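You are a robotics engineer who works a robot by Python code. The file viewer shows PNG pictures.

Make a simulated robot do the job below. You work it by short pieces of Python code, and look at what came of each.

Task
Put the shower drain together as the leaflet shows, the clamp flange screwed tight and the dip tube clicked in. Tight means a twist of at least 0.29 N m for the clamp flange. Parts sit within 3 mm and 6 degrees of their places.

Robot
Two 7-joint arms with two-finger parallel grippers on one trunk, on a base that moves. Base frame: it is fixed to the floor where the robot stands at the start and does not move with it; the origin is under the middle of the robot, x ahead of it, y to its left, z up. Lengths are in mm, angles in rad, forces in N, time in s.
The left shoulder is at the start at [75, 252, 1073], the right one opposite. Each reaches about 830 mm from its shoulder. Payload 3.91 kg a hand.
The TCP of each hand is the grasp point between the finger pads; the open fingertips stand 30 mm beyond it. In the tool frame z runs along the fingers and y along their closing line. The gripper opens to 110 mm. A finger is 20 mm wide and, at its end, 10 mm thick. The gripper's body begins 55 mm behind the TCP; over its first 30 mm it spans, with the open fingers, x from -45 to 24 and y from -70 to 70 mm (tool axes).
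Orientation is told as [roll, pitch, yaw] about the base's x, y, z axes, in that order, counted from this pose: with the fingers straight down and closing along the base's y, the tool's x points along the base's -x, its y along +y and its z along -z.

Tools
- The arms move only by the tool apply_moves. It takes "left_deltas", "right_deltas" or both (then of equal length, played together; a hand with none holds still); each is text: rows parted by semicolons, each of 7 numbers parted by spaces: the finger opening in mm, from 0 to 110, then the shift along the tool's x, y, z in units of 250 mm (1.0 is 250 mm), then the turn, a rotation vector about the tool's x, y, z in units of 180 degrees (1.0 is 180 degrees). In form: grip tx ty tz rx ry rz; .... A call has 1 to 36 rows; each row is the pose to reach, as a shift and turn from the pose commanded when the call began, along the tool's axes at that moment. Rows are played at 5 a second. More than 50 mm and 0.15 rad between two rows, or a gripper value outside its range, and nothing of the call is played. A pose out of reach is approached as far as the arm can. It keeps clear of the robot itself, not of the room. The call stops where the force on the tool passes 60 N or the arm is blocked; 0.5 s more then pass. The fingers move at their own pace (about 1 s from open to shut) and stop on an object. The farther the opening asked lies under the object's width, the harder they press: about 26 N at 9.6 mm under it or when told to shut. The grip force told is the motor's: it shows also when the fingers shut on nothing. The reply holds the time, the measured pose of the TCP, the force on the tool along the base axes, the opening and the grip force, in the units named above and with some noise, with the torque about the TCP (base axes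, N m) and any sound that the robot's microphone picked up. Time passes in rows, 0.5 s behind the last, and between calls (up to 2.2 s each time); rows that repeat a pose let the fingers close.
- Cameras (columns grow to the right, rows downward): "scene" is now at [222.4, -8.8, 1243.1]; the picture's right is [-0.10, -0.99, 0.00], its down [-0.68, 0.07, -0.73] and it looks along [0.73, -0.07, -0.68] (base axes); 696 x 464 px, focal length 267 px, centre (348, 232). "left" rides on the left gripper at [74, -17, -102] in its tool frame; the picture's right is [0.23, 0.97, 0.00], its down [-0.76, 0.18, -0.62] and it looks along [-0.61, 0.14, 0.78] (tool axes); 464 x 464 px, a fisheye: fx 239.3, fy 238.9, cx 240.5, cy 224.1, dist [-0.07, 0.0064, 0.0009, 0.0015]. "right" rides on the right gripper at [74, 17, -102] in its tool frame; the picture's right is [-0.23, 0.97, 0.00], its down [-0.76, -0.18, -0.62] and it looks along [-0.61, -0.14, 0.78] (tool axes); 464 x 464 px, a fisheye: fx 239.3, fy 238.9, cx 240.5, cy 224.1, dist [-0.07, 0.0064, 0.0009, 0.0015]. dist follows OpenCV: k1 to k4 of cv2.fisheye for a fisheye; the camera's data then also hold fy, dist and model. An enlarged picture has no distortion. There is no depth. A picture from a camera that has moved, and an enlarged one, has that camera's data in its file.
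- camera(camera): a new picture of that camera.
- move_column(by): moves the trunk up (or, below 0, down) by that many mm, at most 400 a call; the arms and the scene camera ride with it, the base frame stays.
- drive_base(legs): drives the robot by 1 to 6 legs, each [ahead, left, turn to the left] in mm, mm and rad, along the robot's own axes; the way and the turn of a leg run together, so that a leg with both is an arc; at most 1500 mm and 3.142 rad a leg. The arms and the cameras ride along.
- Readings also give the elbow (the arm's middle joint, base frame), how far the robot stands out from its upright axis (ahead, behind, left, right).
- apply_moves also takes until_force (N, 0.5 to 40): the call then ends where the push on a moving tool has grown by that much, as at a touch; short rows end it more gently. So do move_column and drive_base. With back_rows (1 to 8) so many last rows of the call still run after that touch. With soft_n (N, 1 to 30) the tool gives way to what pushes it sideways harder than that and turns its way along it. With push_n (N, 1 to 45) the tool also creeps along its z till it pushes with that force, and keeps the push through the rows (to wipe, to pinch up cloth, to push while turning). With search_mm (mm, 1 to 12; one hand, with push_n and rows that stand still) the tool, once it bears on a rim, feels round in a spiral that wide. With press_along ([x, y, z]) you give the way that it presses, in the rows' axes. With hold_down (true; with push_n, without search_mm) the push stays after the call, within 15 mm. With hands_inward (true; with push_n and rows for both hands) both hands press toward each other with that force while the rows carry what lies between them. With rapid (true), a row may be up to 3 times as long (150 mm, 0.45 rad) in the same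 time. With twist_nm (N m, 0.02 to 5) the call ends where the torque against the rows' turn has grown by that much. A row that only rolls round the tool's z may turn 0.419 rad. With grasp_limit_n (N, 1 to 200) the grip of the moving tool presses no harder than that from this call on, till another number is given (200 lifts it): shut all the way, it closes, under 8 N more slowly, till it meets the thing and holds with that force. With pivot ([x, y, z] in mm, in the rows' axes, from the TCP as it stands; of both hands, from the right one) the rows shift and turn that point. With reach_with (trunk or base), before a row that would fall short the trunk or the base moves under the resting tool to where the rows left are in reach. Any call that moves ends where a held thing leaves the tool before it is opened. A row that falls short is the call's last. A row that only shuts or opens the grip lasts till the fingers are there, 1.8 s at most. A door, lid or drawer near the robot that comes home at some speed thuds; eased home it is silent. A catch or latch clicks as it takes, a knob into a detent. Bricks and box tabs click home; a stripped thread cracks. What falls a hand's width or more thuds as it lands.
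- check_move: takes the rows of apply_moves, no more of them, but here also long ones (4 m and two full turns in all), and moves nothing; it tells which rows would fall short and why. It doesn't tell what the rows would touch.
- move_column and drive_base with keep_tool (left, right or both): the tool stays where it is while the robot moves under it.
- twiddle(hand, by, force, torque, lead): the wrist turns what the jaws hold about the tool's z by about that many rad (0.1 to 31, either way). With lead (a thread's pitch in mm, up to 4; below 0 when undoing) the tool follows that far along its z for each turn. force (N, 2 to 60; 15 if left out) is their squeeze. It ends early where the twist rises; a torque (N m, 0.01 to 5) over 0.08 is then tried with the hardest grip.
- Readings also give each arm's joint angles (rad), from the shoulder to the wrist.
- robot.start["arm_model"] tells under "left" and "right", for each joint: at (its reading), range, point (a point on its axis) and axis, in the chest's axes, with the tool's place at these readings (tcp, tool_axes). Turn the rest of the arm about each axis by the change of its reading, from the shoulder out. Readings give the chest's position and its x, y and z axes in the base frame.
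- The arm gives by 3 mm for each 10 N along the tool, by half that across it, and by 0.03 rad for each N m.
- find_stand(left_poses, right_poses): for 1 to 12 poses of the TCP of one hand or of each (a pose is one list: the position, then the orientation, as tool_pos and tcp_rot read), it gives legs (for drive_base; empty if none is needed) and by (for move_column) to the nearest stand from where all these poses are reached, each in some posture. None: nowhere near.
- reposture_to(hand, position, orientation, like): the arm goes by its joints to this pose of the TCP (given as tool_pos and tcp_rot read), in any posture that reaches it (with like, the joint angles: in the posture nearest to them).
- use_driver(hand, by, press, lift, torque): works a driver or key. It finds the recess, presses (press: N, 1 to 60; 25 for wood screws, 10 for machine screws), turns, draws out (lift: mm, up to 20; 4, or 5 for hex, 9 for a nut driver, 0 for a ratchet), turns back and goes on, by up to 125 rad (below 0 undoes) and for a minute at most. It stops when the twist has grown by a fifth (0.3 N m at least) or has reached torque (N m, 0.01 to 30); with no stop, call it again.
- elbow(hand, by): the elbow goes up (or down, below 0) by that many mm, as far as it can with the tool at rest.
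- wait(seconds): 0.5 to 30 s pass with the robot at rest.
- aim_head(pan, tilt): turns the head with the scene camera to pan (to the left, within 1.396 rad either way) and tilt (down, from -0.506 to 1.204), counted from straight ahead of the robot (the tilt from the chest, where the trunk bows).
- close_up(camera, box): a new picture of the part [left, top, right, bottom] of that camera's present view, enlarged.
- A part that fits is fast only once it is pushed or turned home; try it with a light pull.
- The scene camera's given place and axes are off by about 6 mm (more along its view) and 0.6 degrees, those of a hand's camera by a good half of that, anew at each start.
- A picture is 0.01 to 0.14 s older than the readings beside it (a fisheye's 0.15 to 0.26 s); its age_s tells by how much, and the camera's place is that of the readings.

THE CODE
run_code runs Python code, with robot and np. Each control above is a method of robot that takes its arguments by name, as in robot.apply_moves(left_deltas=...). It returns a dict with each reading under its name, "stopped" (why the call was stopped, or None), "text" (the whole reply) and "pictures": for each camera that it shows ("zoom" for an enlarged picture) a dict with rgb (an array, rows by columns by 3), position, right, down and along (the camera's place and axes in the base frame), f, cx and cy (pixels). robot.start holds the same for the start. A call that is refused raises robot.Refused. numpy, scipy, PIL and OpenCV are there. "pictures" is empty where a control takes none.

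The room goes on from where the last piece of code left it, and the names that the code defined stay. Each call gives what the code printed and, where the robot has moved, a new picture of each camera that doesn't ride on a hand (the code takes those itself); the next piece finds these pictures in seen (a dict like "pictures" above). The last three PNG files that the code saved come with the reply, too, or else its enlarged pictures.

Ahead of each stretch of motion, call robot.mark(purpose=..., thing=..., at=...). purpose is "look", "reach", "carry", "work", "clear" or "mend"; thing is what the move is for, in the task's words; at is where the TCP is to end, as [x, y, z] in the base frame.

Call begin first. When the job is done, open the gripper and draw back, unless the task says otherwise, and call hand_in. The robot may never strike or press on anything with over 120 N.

Request:
begin()

```text
The code runs in /workdir/runs/start0.
time: 0.0
left_tool_pos: [407.5, 147.1, 1150.6]
left_tcp_rot: [0.001, 0.001, 0.001]
left_force: [0.2, 0.0, -0.2]
left_moment: [0.01, 0.0, -0.02]
left_finger_gap: 109.7
left_grip_force: 0.1
left_joint angles: [2.522, 0.585, -1.211, 1.829, 2.089, -2.011, 1.426]
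left_elbow: [340.5, 410.9, 1194.9]
right_tool_pos: [421.3, -265.3, 1170.3]
right_tcp_rot: [0.0, 0.001, 0.002]
right_force: [0.2, 0.3, -0.7]
right_moment: [0.03, 0.0, -0.02]
right_finger_gap: 110.3
right_grip_force: 0.0
right_joint angles: [0.201, 2.412, 0.833, 1.777, 2.396, -1.655, 0.747]
right_elbow: [185.5, -456.1, 1313.2]
trunk travel left (down, up): [-336.0, 178.0]
robot x, y, heading: [0.8, -2.4, 0.002]
stands out: [474.0, 309.0, 485.0, 538.0]
chest position: [58.7, 0.6, 1084.3]
chest axes: [[0.8518, 0.0, -0.5239], [0.0, 1.0, 0.0], [0.5239, 0.0, 0.8518]]
head pan, tilt: [-0.101, 0.75]
at 0 s; pictures: scene
```

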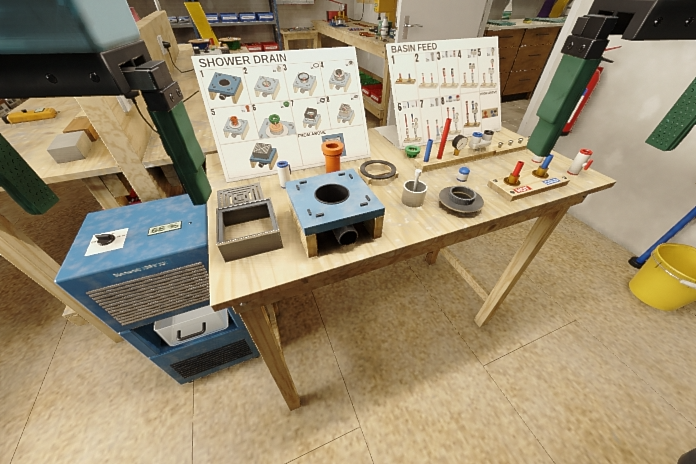

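```python
from PIL import Image
print({k:(type(v)) for k,v in robot.start.items()})
print(robot.start['arm_model'])
def save(p,name):
    Image.fromarray(p['rgb']).save(name)
def zoom(cam,box,name):
    r=robot.close_up(camera=cam,box=box)
    p=r['pictures']['zoom']; save(p,name); return p
z1=zoom('scene',[185,40,375,185],'a.png')
print({k:v for k,v in z1.items() if k!='rgb'}, z1['rgb'].shape)
z2=zoom('scene',[200,130,400,270],'b.png')
z3=zoom('scene',[350,110,530,230],'c.png')
```

```text
{'stopped': <class 'NoneType'>, 'text': <class 'str'>, 'time': <class 'float'>, 'left_tool_pos': <class 'list'>, 'left_tcp_rot': <class 'list'>, 'left_force': <class 'list'>, 'left_moment': <class 'list'>, 'left_finger_gap': <class 'float'>, 'left_grip_force': <class 'float'>, 'left_joint angles': <class 'list'>, 'left_elbow': <class 'list'>, 'right_tool_pos': <class 'list'>, 'right_tcp_rot': <class 'list'>, 'right_force': <class 'list'>, 'right_moment': <class 'list'>, 'right_finger_gap': <class 'float'>, 'right_grip_force': <class 'float'>, 'right_joint angles': <class 'list'>, 'right_elbow': <class 'list'>, 'trunk travel left (down, up)': <class 'list'>, 'robot x, y, heading': <class 'list'>, 'stands out': <class 'list'>, 'chest position': <class 'list'>, 'chest axes': <class 'list'>, 'head pan, tilt': <class 'list'>, 'pictures': <class 'dict'>, 'arm_model': <class 'dict'>}
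{'left': {'at': [2.52252, 0.58521, -1.21108, 1.82823, 2.08898, -2.0101, 1.42541], 'range': [[-1.15192, 2.96706], [-0.40143, 2.56563], [-2.56563, 2.56563], [0.03491, 2.51327], [-2.86234, 2.86234], [-2.00713, 2.00713], [-3.00197, 3.00197]], 'point': [[20.0, 182.0, 0.0], [20.0, 252.0, 0.0], [68.3, 307.1, 67.8], [181.4, 412.4, 244.7], [184.7, 334.5, 311.6], [161.6, 147.5, 401.8], [190.4, 147.5, 355.0]], 'axis': [[0.0, -1.0, 0.0], [-0.8144, 0.0, 0.5802], [-0.4837, -0.5524, -0.6789], [0.8751, -0.2934, -0.3848], [0.1103, 0.8952, -0.4318], [-0.8428, -0.1461, -0.5181], [-0.5238, 0.0004, 0.8519]], 'slides': [False, False, False, False, False, False, False], 'tcp': [261.1, 147.4, 240.0], 'tool_axes': [[-0.8519, -0.0011, -0.5238], [-0.0008, 1.0, -0.0009], [0.5238, -0.0004, -0.8519]]}, 'right': {'at': [0.20071, 2.41205, 0.83217, 1.77709, 2.39616, -1.6537, 0.7463], 'range': [[-1.15192, 2.96706], [-0.40143, 2.56563], [-2.56563, 2.56563], [0.03491, 2.51327], [-2.86234, 2.86234], [-2.00713, 2.00713], [-3.00197, 3.00197]], 'point': [[20.0, -182.0, 0.0], [20.0, -252.0, 0.0], [5.2, -318.5, 72.9], [-12.6, -457.3, 261.6], [43.5, -407.0, 331.5], [164.7, -265.8, 426.5], [193.5, -265.8, 379.7]], 'axis': [[0.0, -1.0, 0.0], [-0.9799, 0.0, -0.1994], [-0.1486, -0.6665, 0.7305], [-0.814, 0.5019, 0.2923], [0.5801, 0.676, 0.4545], [0.5775, -0.7348, 0.3559], [0.5245, -0.0002, -0.8514]], 'slides': [False, False, False, False, False, False, False], 'tcp': [264.3, -265.8, 264.7], 'tool_axes': [[-0.8514, 0.0008, -0.5245], [0.0007, 1.0, 0.0002], [0.5245, -0.0002, -0.8514]]}}
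{'position': array([ 222.4,   -8.8, 1243.1]), 'right': array([-0.1016, -0.9948,  0.    ]), 'down': array([-0.6786,  0.0693, -0.7313]), 'along': array([ 0.7275, -0.0743, -0.6821]), 'f': 853.5, 'cx': 565.6, 'cy': 614.4, 'age_s': 0.124} (464, 696, 3)
at 0 s; pictures: a.png, b.png, c.png
```

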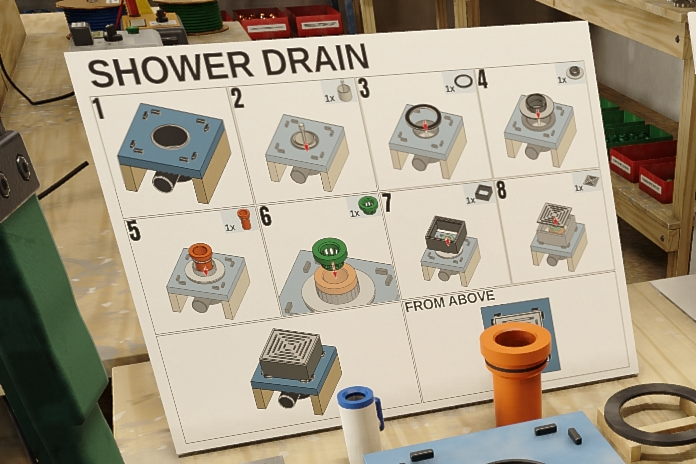

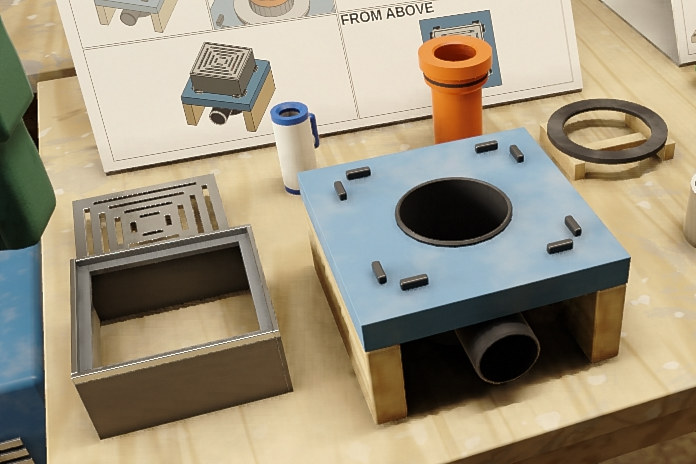

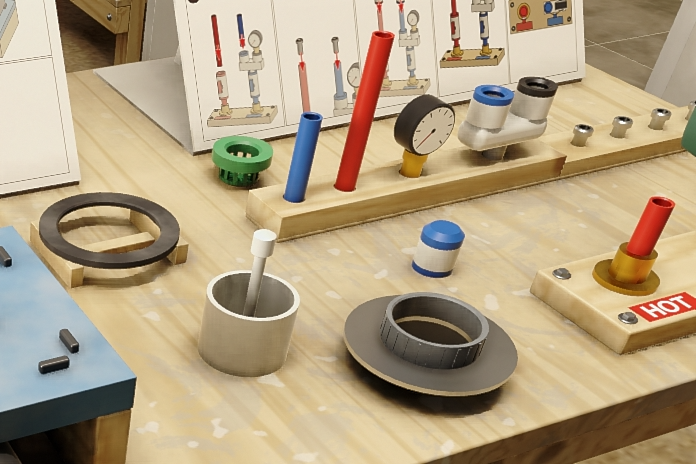

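```python
z1=zoom('scene',[200,62,290,112],'a.png')
z2=zoom('scene',[280,55,360,105],'b.png')
z3=zoom('scene',[208,98,300,148],'c.png')
```

```text
at 0 s; pictures: a.png, b.png, c.png
```

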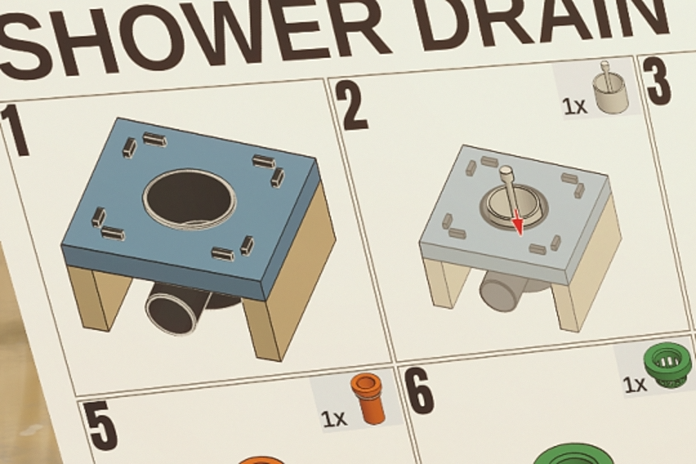

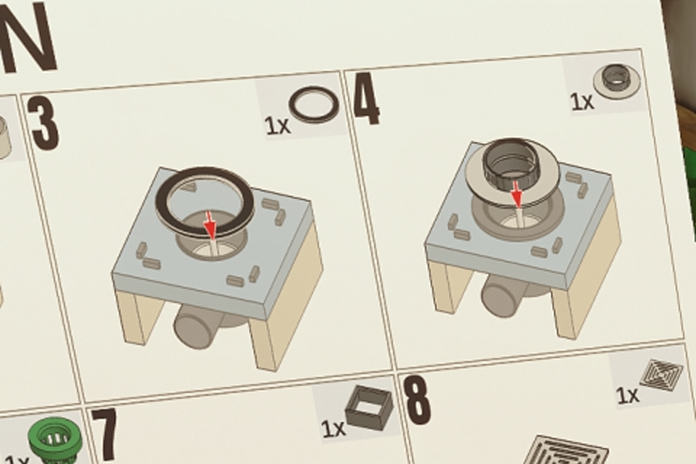

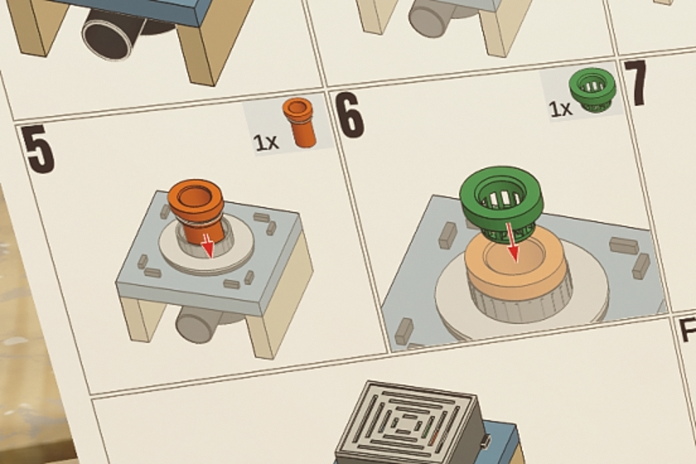

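```python
z1=zoom('scene',[288,92,368,142],'a.png')
z2=zoom('scene',[235,135,295,175],'b.png')
z3=zoom('scene',[300,125,365,170],'c.png')
```

```text
at 0 s; pictures: a.png, b.png, c.png
```

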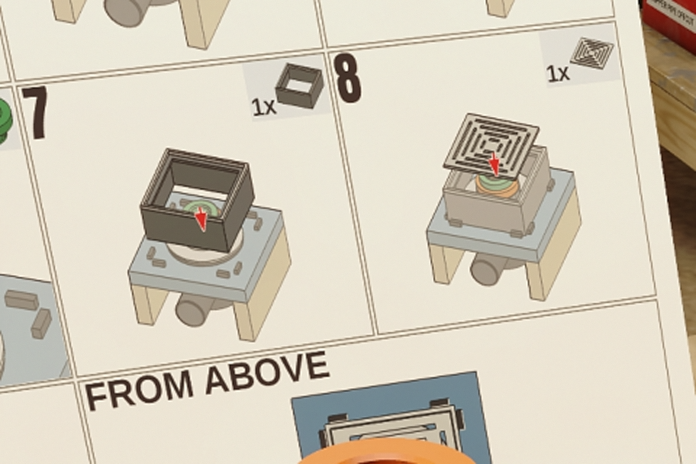

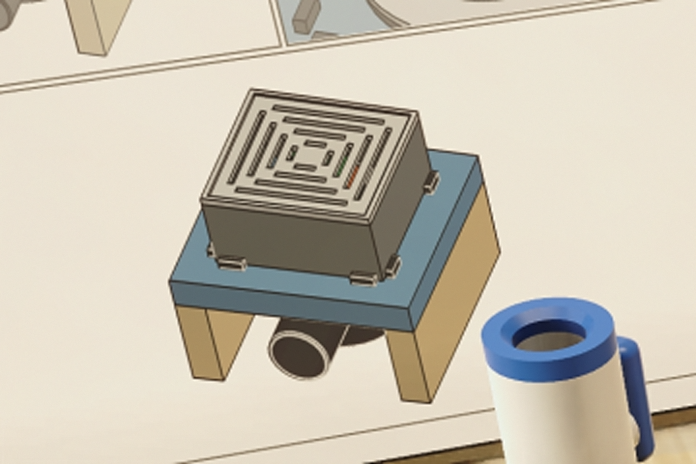

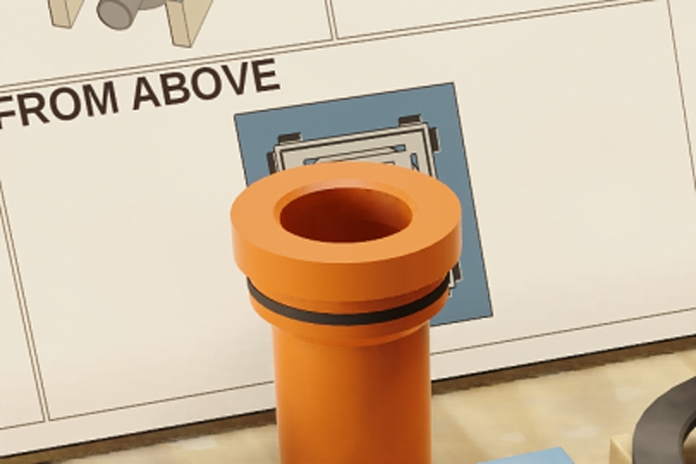

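```python
def pic(cam,name=None):
    r=robot.camera(camera=cam); p=r['pictures'][cam]
    if name: save(p,name)
    return p
L0=pic('left','a.png'); R0=pic('right','b.png'); S0=pic('scene','c.png')
for p in (L0,R0,S0): print({k:v for k,v in p.items() if k!='rgb'})
```

```text
{'position': array([ 331.6,  127.6, 1252. ]), 'right': array([-2.271e-01,  9.739e-01,  7.000e-04]), 'down': array([0.7627, 0.1774, 0.622 ]), 'along': array([ 0.6056,  0.1418, -0.783 ]), 'f': 239.3, 'cx': 240.5, 'cy': 224.1, 'fy': 238.9, 'dist': array([-0.07  ,  0.0064,  0.0009,  0.0015]), 'model': 'fisheye', 'age_s': 0.229}
{'position': array([ 349.3, -249.3, 1272.1]), 'right': array([2.276e-01, 9.738e-01, 1.000e-04]), 'down': array([ 0.7608, -0.1778,  0.6241]), 'along': array([ 0.6078, -0.142 , -0.7813]), 'f': 239.3, 'cx': 240.5, 'cy': 224.1, 'fy': 238.9, 'dist': array([-0.07  ,  0.0064,  0.0009,  0.0015]), 'model': 'fisheye', 'age_s': 0.239}
{'position': array([ 222.4,   -8.8, 1243.1]), 'right': array([-0.1016, -0.9948,  0.    ]), 'down': array([-0.6786,  0.0693, -0.7313]), 'along': array([ 0.7275, -0.0743, -0.6821]), 'f': 266.7, 'cx': 348.0, 'cy': 232.0, 'age_s': 0.124}
at 0 s; pictures: a.png, b.png, c.png
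```

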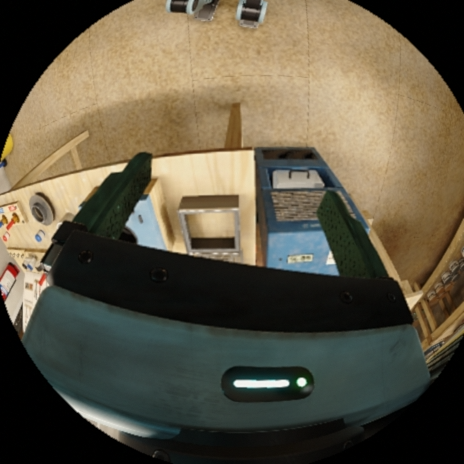

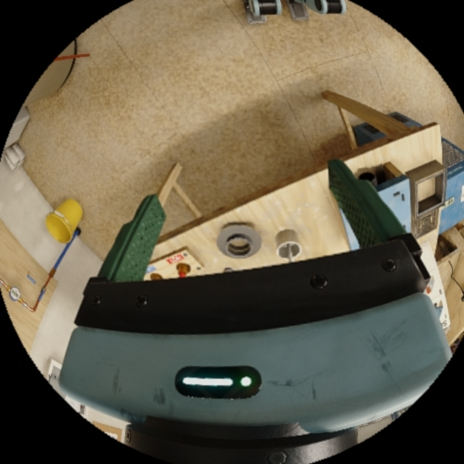

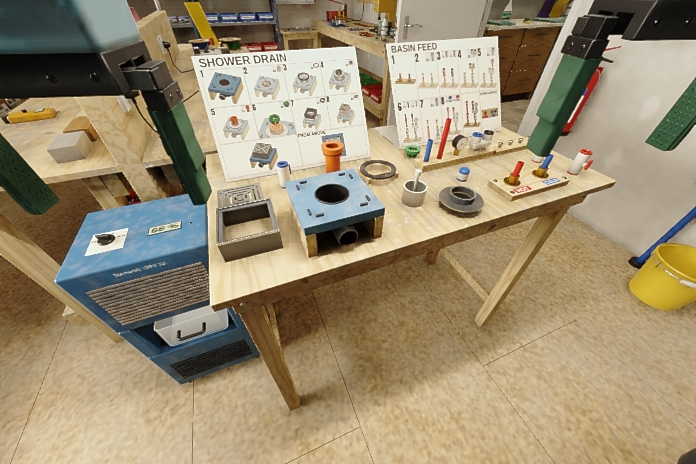

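```python
import cv2
from scipy.spatial.transform import Rotation as Rot
from scipy.optimize import least_squares
np.set_printoptions(precision=2,suppress=True)
def ray(p,u,v):
    if p.get('model')=='fisheye':
        K=np.array([[p['f'],0,p['cx']],[0,p['fy'],p['cy']],[0,0,1.]])
        xy=cv2.fisheye.undistortPoints(np.array([[[u,v]]],float),K,np.array(p['dist'],float))[0,0]
    else: xy=np.array([(u-p['cx'])/p['f'],(v-p['cy'])/p['f']])
    d=np.array(p['along'])+xy[0]*np.array(p['right'])+xy[1]*np.array(p['down'])
    return np.array(p['position'],float),d/np.linalg.norm(d)
def onz(p,u,v,z):
    o,d=ray(p,u,v); return o+d*(z-o[2])/d[2]
def proj(p,P):
    P=np.atleast_2d(P)-p['position']
    c=np.stack([P@p['right'],P@p['down'],P@p['along']],1)
    if p.get('model')=='fisheye':
        r=np.hypot(c[:,0],c[:,1]); th=np.arctan2(r,c[:,2]); k=p['dist']
        td=th*(1+k[0]*th**2+k[1]*th**4+k[2]*th**6+k[3]*th**8)
        s=td/np.maximum(r,1e-9)
        return np.stack([p['cx']+p['f']*c[:,0]*s,p['cy']+p['fy']*c[:,1]*s],1)
    return np.stack([p['cx']+p['f']*c[:,0]/c[:,2],p['cy']+p['f']*c[:,1]/c[:,2]],1)
def tri(*obs):
    A=np.zeros((3,3));b=np.zeros(3);rs=[]
    for p,u,v in obs:
        o,d=ray(p,u,v); M=np.eye(3)-np.outer(d,d); A+=M;b+=M@o;rs.append((o,M))
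    X=np.linalg.solve(A,b)
    return X,[round(float(np.linalg.norm(M@(X-o))),1) for o,M in rs]
zl=zoom('left',[120,140,280,270],'a.png')
zr=zoom('right',[200,200,320,280],'b.png')
zr2=zoom('right',[330,110,464,250],'c.png')
for p in (zl,zr,zr2): print({k:v for k,v in p.items() if k!='rgb'},p['rgb'].shape)
```

```text
{'position': array([ 331.6,  127.6, 1252. ]), 'right': array([-0.23,  0.97,  0.  ]), 'down': array([0.76, 0.18, 0.62]), 'along': array([ 0.61,  0.14, -0.78]), 'f': 598.7, 'cx': 358.5, 'cy': 291.8, 'age_s': 0.229} (464, 464, 3)
{'position': array([ 349.3, -249.3, 1272.1]), 'right': array([0.23, 0.97, 0.  ]), 'down': array([ 0.76, -0.18,  0.62]), 'along': array([ 0.61, -0.14, -0.78]), 'f': 872.1, 'cx': 152.8, 'cy': 168.5, 'age_s': 0.239} (464, 464, 3)
{'position': array([ 349.3, -249.3, 1272.1]), 'right': array([0.23, 0.97, 0.  ]), 'down': array([ 0.76, -0.18,  0.62]), 'along': array([ 0.61, -0.14, -0.78]), 'f': 199.6, 'cx': 35.8, 'cy': 427.9, 'age_s': 0.239} (464, 464, 3)
at 0 s; pictures: a.png, b.png, c.png
```

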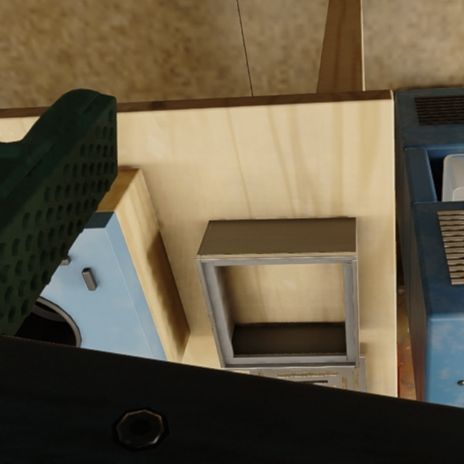

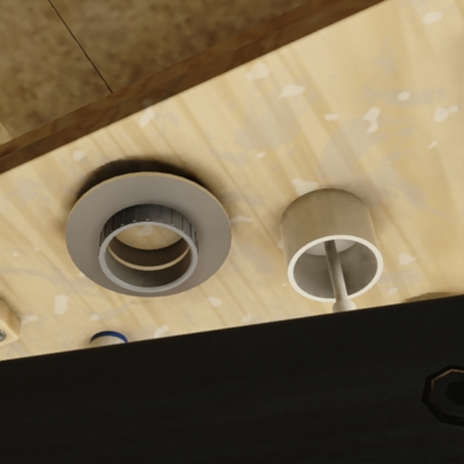

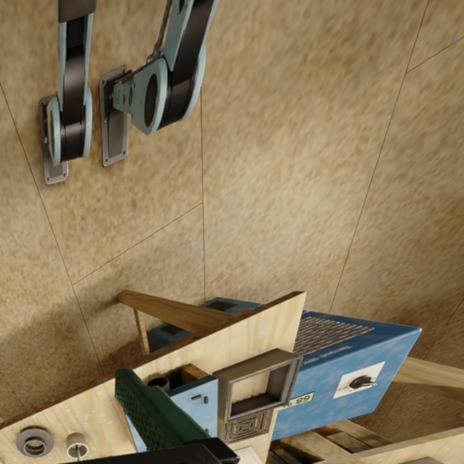

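```python
sF=zoom('scene',[205,180,295,265],'a.png')
sB=zoom('scene',[278,160,392,262],'b.png')
sC=zoom('scene',[395,160,490,222],'c.png')
for p in (sF,sB,sC): print({k:v for k,v in p.items() if k in('f','cx','cy')},p['rgb'].shape)
```

```text
{'f': 1456.0, 'cx': 883.0, 'cy': 283.9} (464, 696, 3)
{'f': 1213.3, 'cx': 407.1, 'cy': 327.5} (464, 696, 3)
{'f': 1954.1, 'cx': -344.3, 'cy': 532.4} (464, 696, 3)
at 0 s; pictures: a.png, b.png, c.png
```

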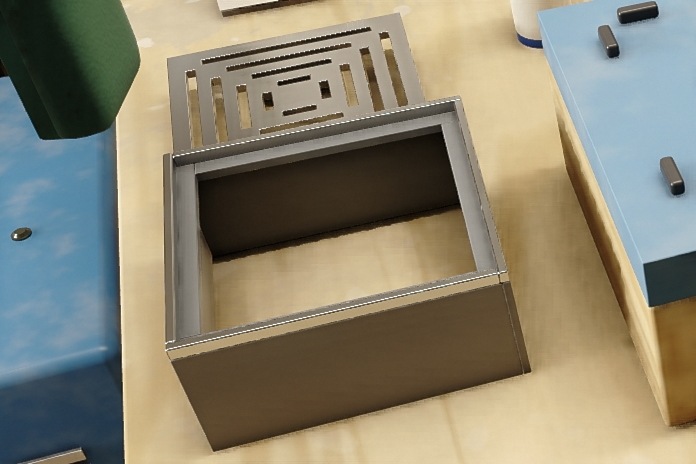

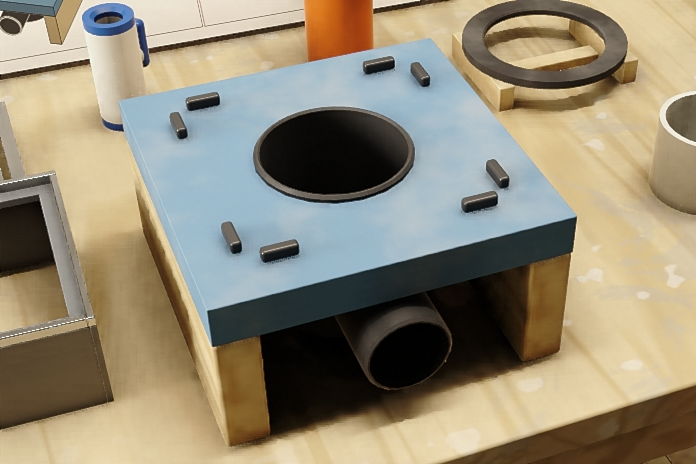

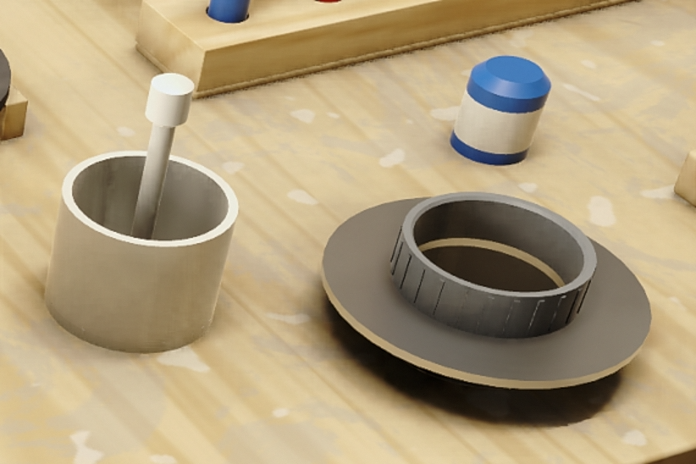

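```python
for n,a,b in [('ntL',(166,349),(357,255)),('ntR',(508,273),(197,257)),('ftL',(164,154),(359,366)),('ftR',(459,97),(221,367)),('nbL',(213,451),(356,218)),('nbR',(531,372),(209,220))]:
    print(n,tri((sF,*a),(zl,*b)))
print('base near left top',tri((sB,208,311),(zl,106,226)))
print('cup rim',tri((sC,150,199),(zr,335,269)))
print('flange rim',tri((sC,499,245),(zr,148,257)))
print('flange disc',tri((sC,486,288),(zr,148,235)))
print('table corner',tri((S0,211,306),(zl,392,99)))
```

```text
ntL (array([555.97, 178.69, 923.38]), [0.6, 0.6])
ntR (array([578.29,  75.85, 926.44]), [0.6, 0.6])
ftL (array([657.76, 204.41, 922.87]), [0.2, 0.2])
ftR (array([674.87, 101.04, 929.24]), [1.3, 1.3])
nbL (array([554.99, 178.12, 877.28]), [0.0, 0.0])
nbR (array([576.5 ,  75.37, 882.52]), [1.0, 1.0])
base near left top (array([544.73,  28.28, 956.66]), [1.0, 1.0])
cup rim (array([ 755.22, -227.63,  882.06]), [2.0, 2.0])
flange rim (array([ 731.05, -341.94,  870.62]), [0.5, 0.5])
flange disc (array([ 726.84, -340.59,  855.54]), [0.2, 0.2])
table corner (array([464.48, 179.54, 879.01]), [1.4, 1.4])
at 0 s; pictures: none, as the robot has not moved
```

```python
for zt in (840,860):
    print('zt',zt)
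    for n,(u,v),h in [('tabL',(211,306),0),('tabR',(615,181),0),('tabFarL',(206,154),0),('hole',(332,193),88),('frame',(246,221),50),('grate',(240,196),15),('tube',(333,146),90),('gasket',(378,169),20),('strainer',(412,149),22),('cup',(415,187),42),('flange',(463,194),30),('leafL',(224,182),0),('leafR',(371,157),0),('white',(285,186),0)]:
        print(n,onz(S0,u,v,zt+h))
print('leg foot',onz(S0,293,408,0),onz(S0,479,325,0))
sG=zoom('scene',[210,178,270,214],'a.png')
sK=zoom('scene',[352,152,404,188],'b.png')
sS=zoom('scene',[392,130,450,168],'c.png')
```

```text
zt 840
tabL [491.77 198.87 840.  ]
tabR [ 784.06 -814.23  840.  ]
tabFarL [1066.15  365.78  840.  ]
hole [678.66 -22.36 928.  ]
frame [652.63 155.48 890.  ]
grate [794.68 203.54 855.  ]
tube [890.32 -37.35 930.  ]
gasket [ 881.55 -161.16  860.  ]
strainer [ 989.03 -289.35  862.  ]
cup [ 750.1 -225.9  882. ]
flange [ 726.22 -340.08  870.  ]
leafL [889.52 268.73 840.  ]
leafR [ 991.95 -160.73  840.  ]
white [852.13  99.04 840.  ]
zt 860
tabL [478.4  188.57 860.  ]
tabR [ 756.19 -774.26  860.  ]
tabFarL [1024.29  347.2   860.  ]
hole [649.7 -21.5 948. ]
frame [628.26 146.17 910.  ]
grate [765.19 192.6  875.  ]
tube [847.65 -35.53 950.  ]
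gasket [ 847.14 -153.21  880.  ]
strainer [ 948.8  -274.62  882.  ]
cup [ 720.87 -213.88  902.  ]
flange [ 699.21 -322.32  890.  ]
leafL [856.42 254.96 860.  ]
leafR [ 953.76 -153.2   860.  ]
white [820.89  93.69 860.  ]
leg foot [543.27 179.67   0.  ] [ 807.35 -723.49    0.  ]
at 0 s; pictures: a.png, b.png, c.png
```

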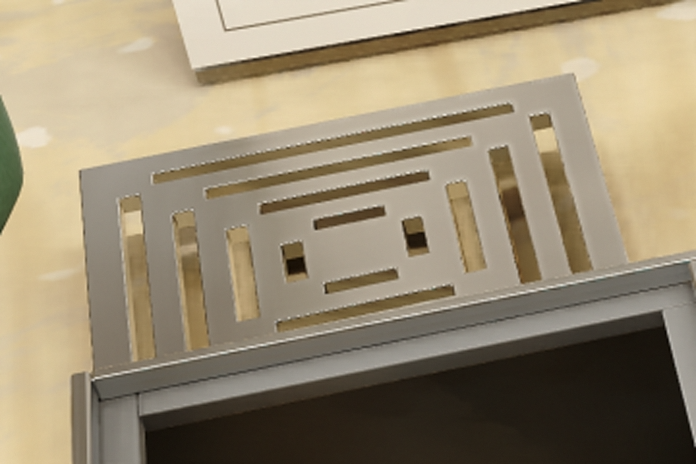

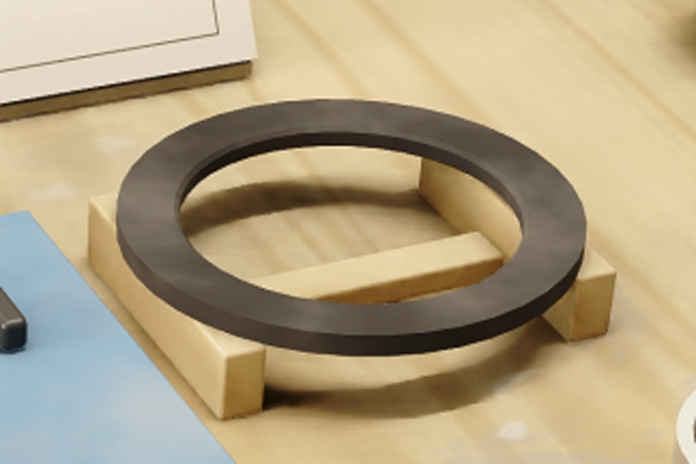

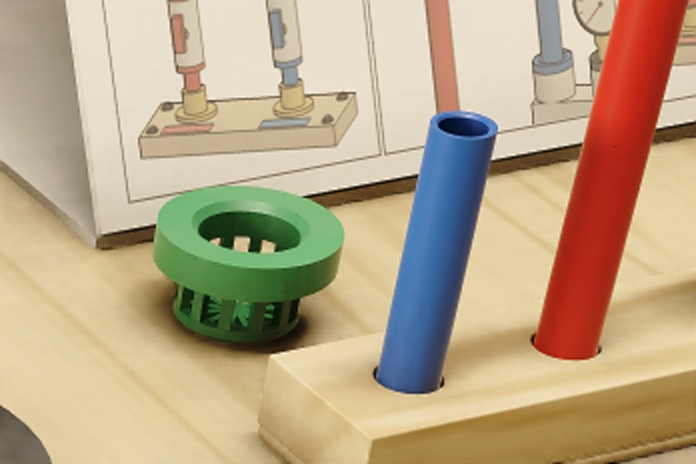

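```python
h=0.28
Lp=[[869,-36,960,0,0,h],[640,151,915,0,0,h],[780,198,895,0,0,h],[664,-22,1080,0,0,h],[664,-22,980,0,0,h]]
Rp=[[735,-220,945,0,0,h],[864,-157,895,0,0,h],[712,-331,900,0,0,h],[969,-282,895,0,0,h],[664,-22,1060,0,0,h],[664,-22,960,0,0,h]]
print(robot.find_stand(left_poses=Lp,right_poses=Rp))
AM=robot.start['arm_model']
R0m=np.diag([-1.,1,-1])
def rotm(rpy): return Rot.from_euler('xyz',rpy).as_matrix()@R0m
def rpy_of(R): return Rot.from_matrix(R@R0m.T).as_euler('xyz')
def fk(hand,q,cp,cax):
    m=AM[hand]; R=np.eye(3); t=np.zeros(3); pts=[]
    for i in range(7):
        a=np.array(m['axis'][i]); a=a/np.linalg.norm(a); p=np.array(m['point'][i])
        pts.append(R@p+t)
        Ri=Rot.from_rotvec(a*(q[i]-m['at'][i])).as_matrix()
        t=t+R@(p-Ri@p); R=R@Ri
    C=np.array(cax).T
    return C@(R@np.array(m['tcp'])+t)+cp, C@R@np.array(m['tool_axes']).T,[C@p+cp for p in pts]
s=robot.start
for hnd in('left','right'):
    P,R,pts=fk(hnd,s[hnd+'_joint angles'],np.array(s['chest position']),s['chest axes']); print(P,rpy_of(R)); print(np.array(pts))
zz=zoom('right',[230,0,360,60],'a.png')
```

```text
{'stopped': None, 'text': 'legs: [[375.0, -225.0, 0.0], [0.0, 0.0, 0.262]]\nby: 100.0', 'legs': [[375.0, -225.0, 0.0], [0.0, 0.0, 0.262]], 'by': 100.0, 'pictures': {}}
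[ 406.68  148.07 1151.69] [0. 0. 0.]
[[  75.74  182.6  1073.82]
 [  75.74  252.6  1073.82]
 [ 152.43  307.68 1106.23]
 [ 341.51  412.94 1197.58]
 [ 379.32  334.98 1252.79]
 [ 406.77  147.92 1341.64]
 [ 406.76  147.99 1286.68]]
[ 422.29 -265.23 1171.61] [-0. -0. -0.]
[[  75.74 -181.4  1073.82]
 [  75.74 -251.4  1073.82]
 [ 101.3  -317.9  1143.68]
 [ 184.93 -456.7  1313.77]
 [ 269.29 -406.37 1344.01]
 [ 422.21 -265.1  1361.62]
 [ 422.23 -265.13 1306.66]]
at 0 s; pictures: scene, a.png
```

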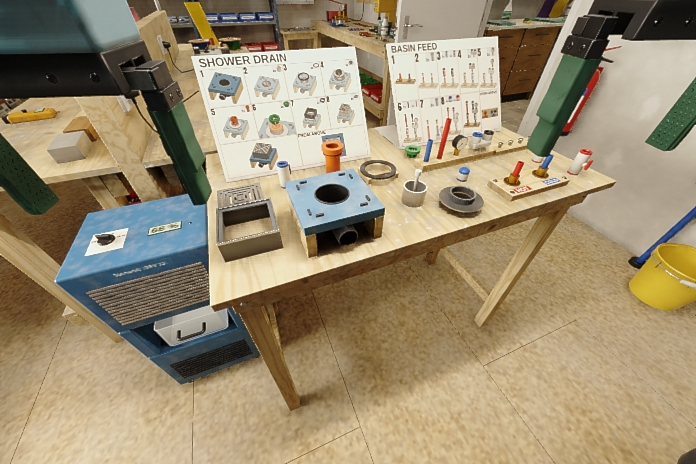

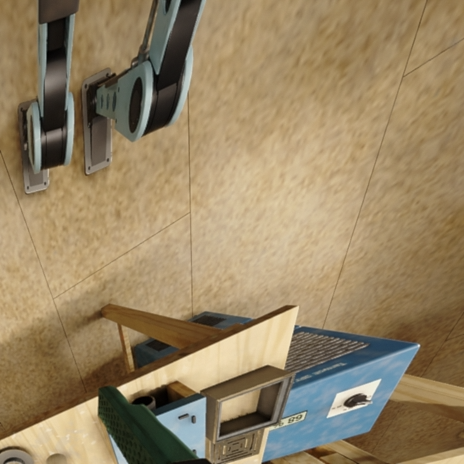

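```python
th=0.28; tgt=np.array([350.,-205.])
M=np.array([[np.sin(th)/th,-(1-np.cos(th))/th],[(1-np.cos(th))/th,np.sin(th)/th]])
a,l=np.linalg.solve(M,tgt); print(a,l)
Rz=Rot.from_euler('z',th).as_matrix()
robot.mark(purpose='reach',thing='shower drain parts',at=list(Rz@np.array(s['right_tool_pos'])+[*tgt,0]))
st=robot.drive_base(legs=[[float(a),float(l),th]])
print(st['text'])
```

```text
319.0103398338346 -252.65891333124605
time: 2.7
left_tool_pos: [698.5, 51.5, 1150.3]
left_tcp_rot: [0.003, 0.003, 0.29]
left_force: [0.6, -0.9, 0.0]
left_moment: [0.0, -0.01, -0.03]
left_finger_gap: 109.7
left_grip_force: 0.0
left_joint angles: [2.522, 0.585, -1.211, 1.827, 2.089, -2.011, 1.426]
left_elbow: [560.7, 288.9, 1198.4]
right_tool_pos: [831.6, -338.5, 1170.9]
right_tcp_rot: [0.002, 0.0, 0.287]
right_force: [-0.4, -0.5, 0.7]
right_moment: [0.02, 0.02, -0.02]
right_finger_gap: 110.3
right_grip_force: 0.1
right_joint angles: [0.201, 2.412, 0.833, 1.777, 2.396, -1.655, 0.745]
right_elbow: [657.5, -589.8, 1312.1]
trunk travel left (down, up): [-336.0, 178.0]
robot x, y, heading: [354.1, -203.1, 0.292]
stands out: [475.0, 309.0, 483.0, 539.0]
chest position: [407.4, -187.9, 1083.9]
chest axes: [[0.816, 0.2429, -0.5246], [-0.2847, 0.9586, 0.001], [0.5031, 0.1485, 0.8514]]
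head pan, tilt: [-0.101, 0.75]
at 3 s; pictures: scene
```

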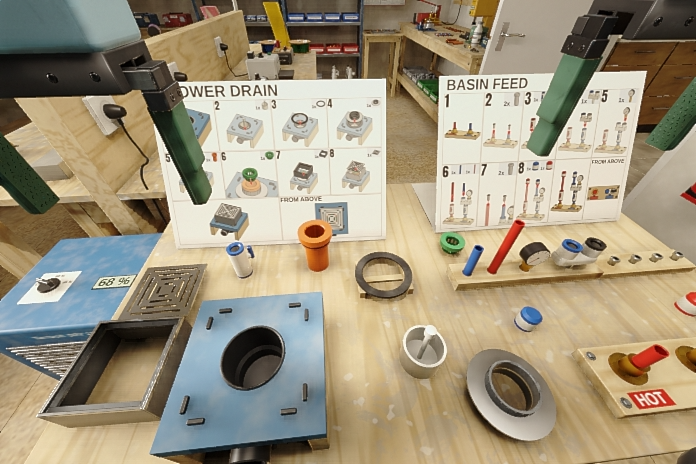

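```python
S1=pic('scene')
s1B=zoom('scene',[150,285,340,464],'a.png')
s1C=zoom('scene',[390,315,570,445],'b.png')
s1F=zoom('scene',[30,255,220,435],'c.png')
print({k:v for k,v in S1.items() if k!='rgb'})
```

```text
{'position': array([ 567.6, -149.7, 1242.9]), 'right': array([ 0.19, -0.98, -0.  ]), 'down': array([-0.67, -0.13, -0.73]), 'along': array([ 0.72,  0.14, -0.68]), 'f': 266.7, 'cx': 348.0, 'cy': 232.0, 'age_s': 0.129}
at 3 s; pictures: a.png, b.png, c.png
```

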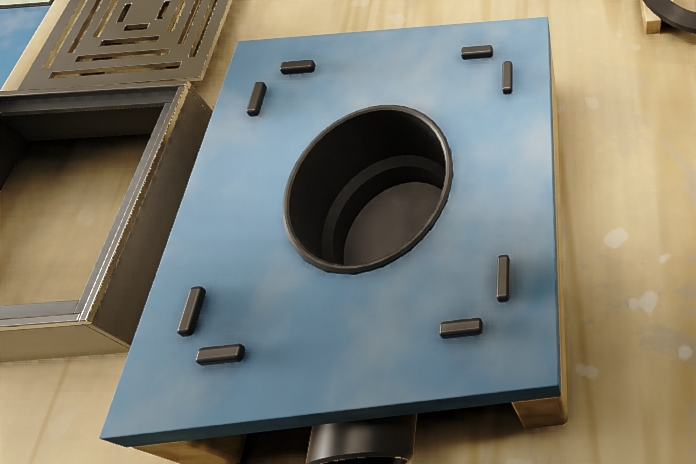

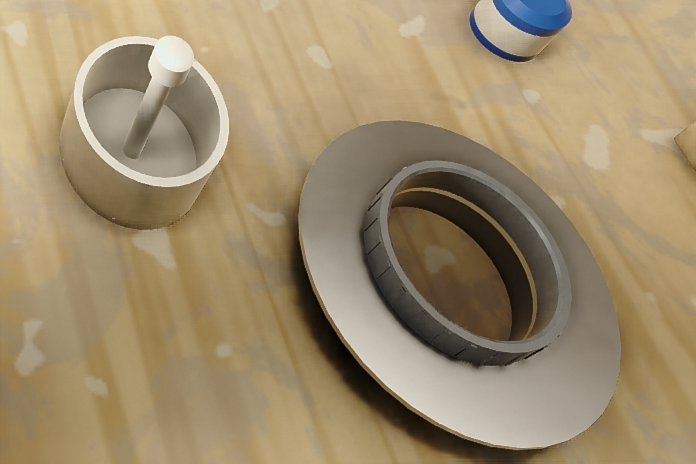

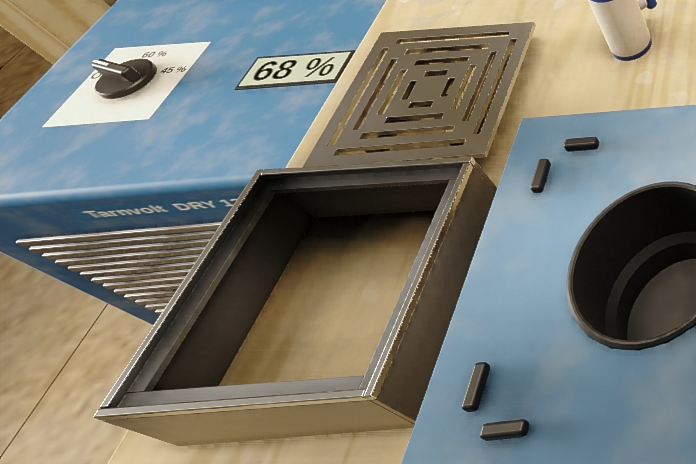

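```python
s1T=zoom('scene',[290,210,420,305],'a.png')
s1S=zoom('scene',[425,215,505,285],'b.png')
s1L=zoom('scene',[275,150,390,240],'c.png')
```

```text
at 3 s; pictures: a.png, b.png, c.png
```

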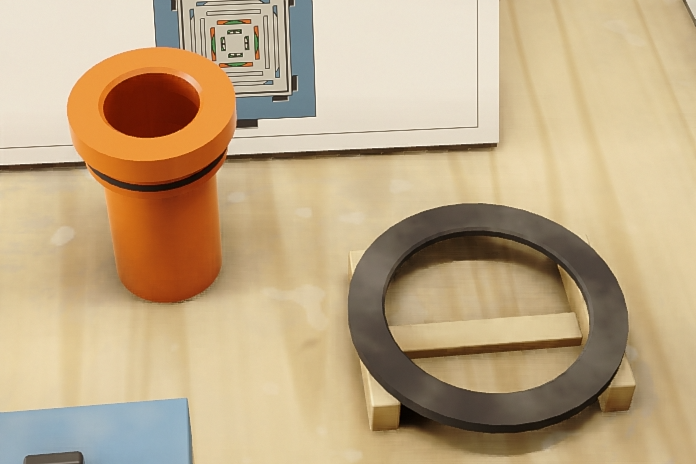

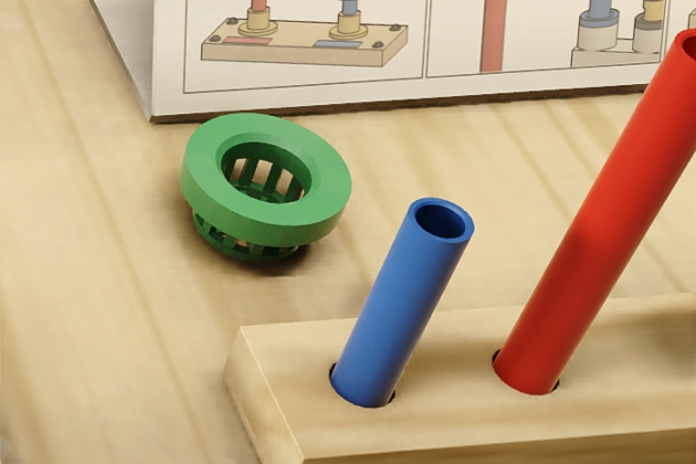

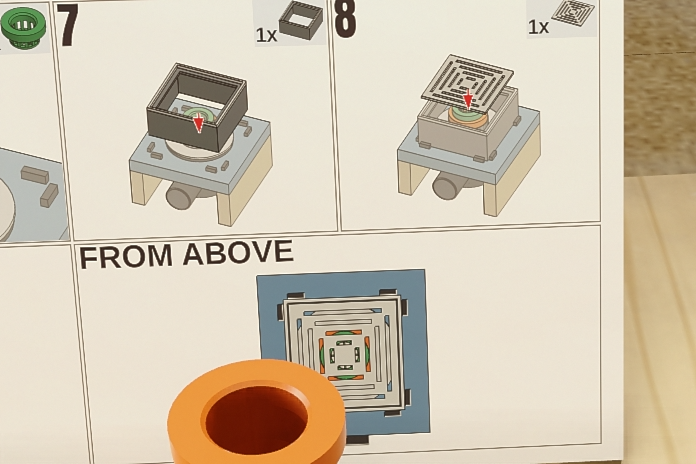

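```python
L1=pic('left','a.png'); R1=pic('right','b.png')
```

```text
at 3 s; pictures: a.png, b.png
```

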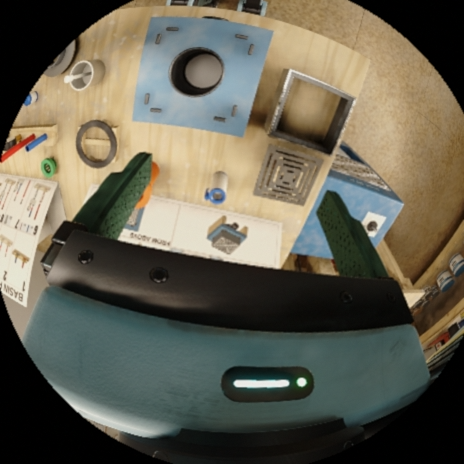

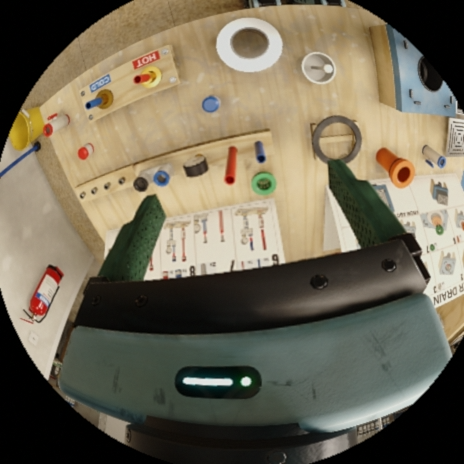

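```python
np.set_printoptions(precision=3,suppress=True)
l1B=zoom('left',[135,15,275,140],'a.png')
l1F=zoom('left',[245,65,365,210],'b.png')
l1K=zoom('left',[30,50,130,180],'c.png')
for p in (S1,s1B,s1C,s1S,L1,l1B,l1F): print(p['position'],p['along'],p['right'],p['f'],p['cx'],p['cy'])
```

```text
[ 567.6 -149.7 1242.9] [ 0.718  0.136 -0.683] [ 0.186 -0.983 -0.001] 266.7 348.0 232.0
[ 567.6 -149.7 1242.9] [ 0.718  0.136 -0.683] [ 0.186 -0.983 -0.001] 691.4 615.0 -137.4
[ 567.6 -149.7 1242.9] [ 0.718  0.136 -0.683] [ 0.186 -0.983 -0.001] 952.0 -123.1 -296.2
[ 567.6 -149.7 1242.9] [ 0.718  0.136 -0.683] [ 0.186 -0.983 -0.001] 1768.0 -427.5 112.7
[ 633.1   13.9 1251.3] [ 0.539  0.309 -0.783] [-0.497  0.868  0.001] 239.3 240.5 224.1
[ 633.1   13.9 1251.3] [ 0.539  0.309 -0.783] [-0.497  0.868  0.001] 393.2 342.0 610.9
[ 633.1   13.9 1251.3] [ 0.539  0.309 -0.783] [-0.497  0.868  0.001] 507.8 34.1 493.7
at 3 s; pictures: a.png, b.png, c.png
```

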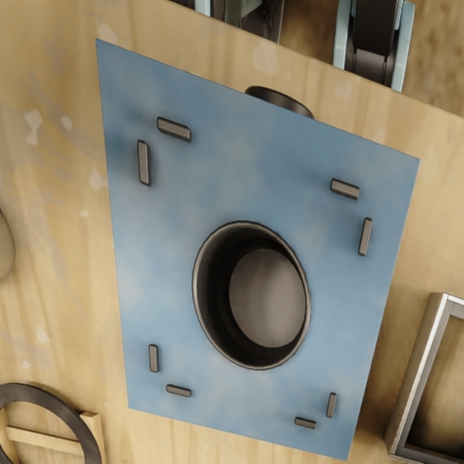

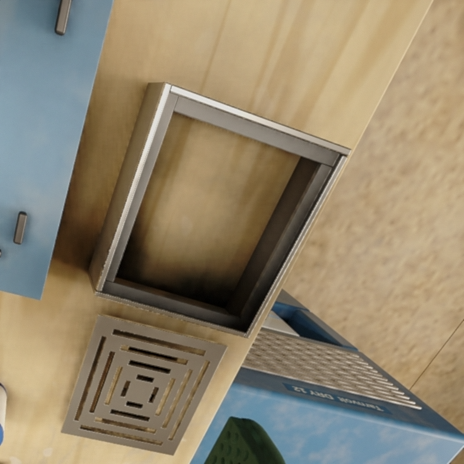

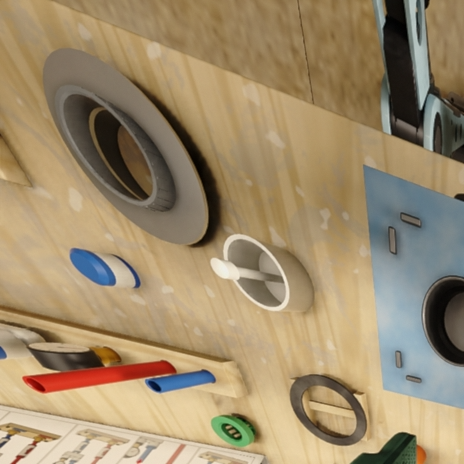

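```python
r1C=zoom('right',[292,42,346,94],'a.png')
r1K=zoom('right',[305,108,420,195],'b.png')
r1Fl=zoom('right',[212,12,288,78],'c.png')
r1S=robot.close_up(camera='right',box=[235,150,295,205])['pictures']['zoom']
```

```text
at 3 s; pictures: a.png, b.png, c.png
```

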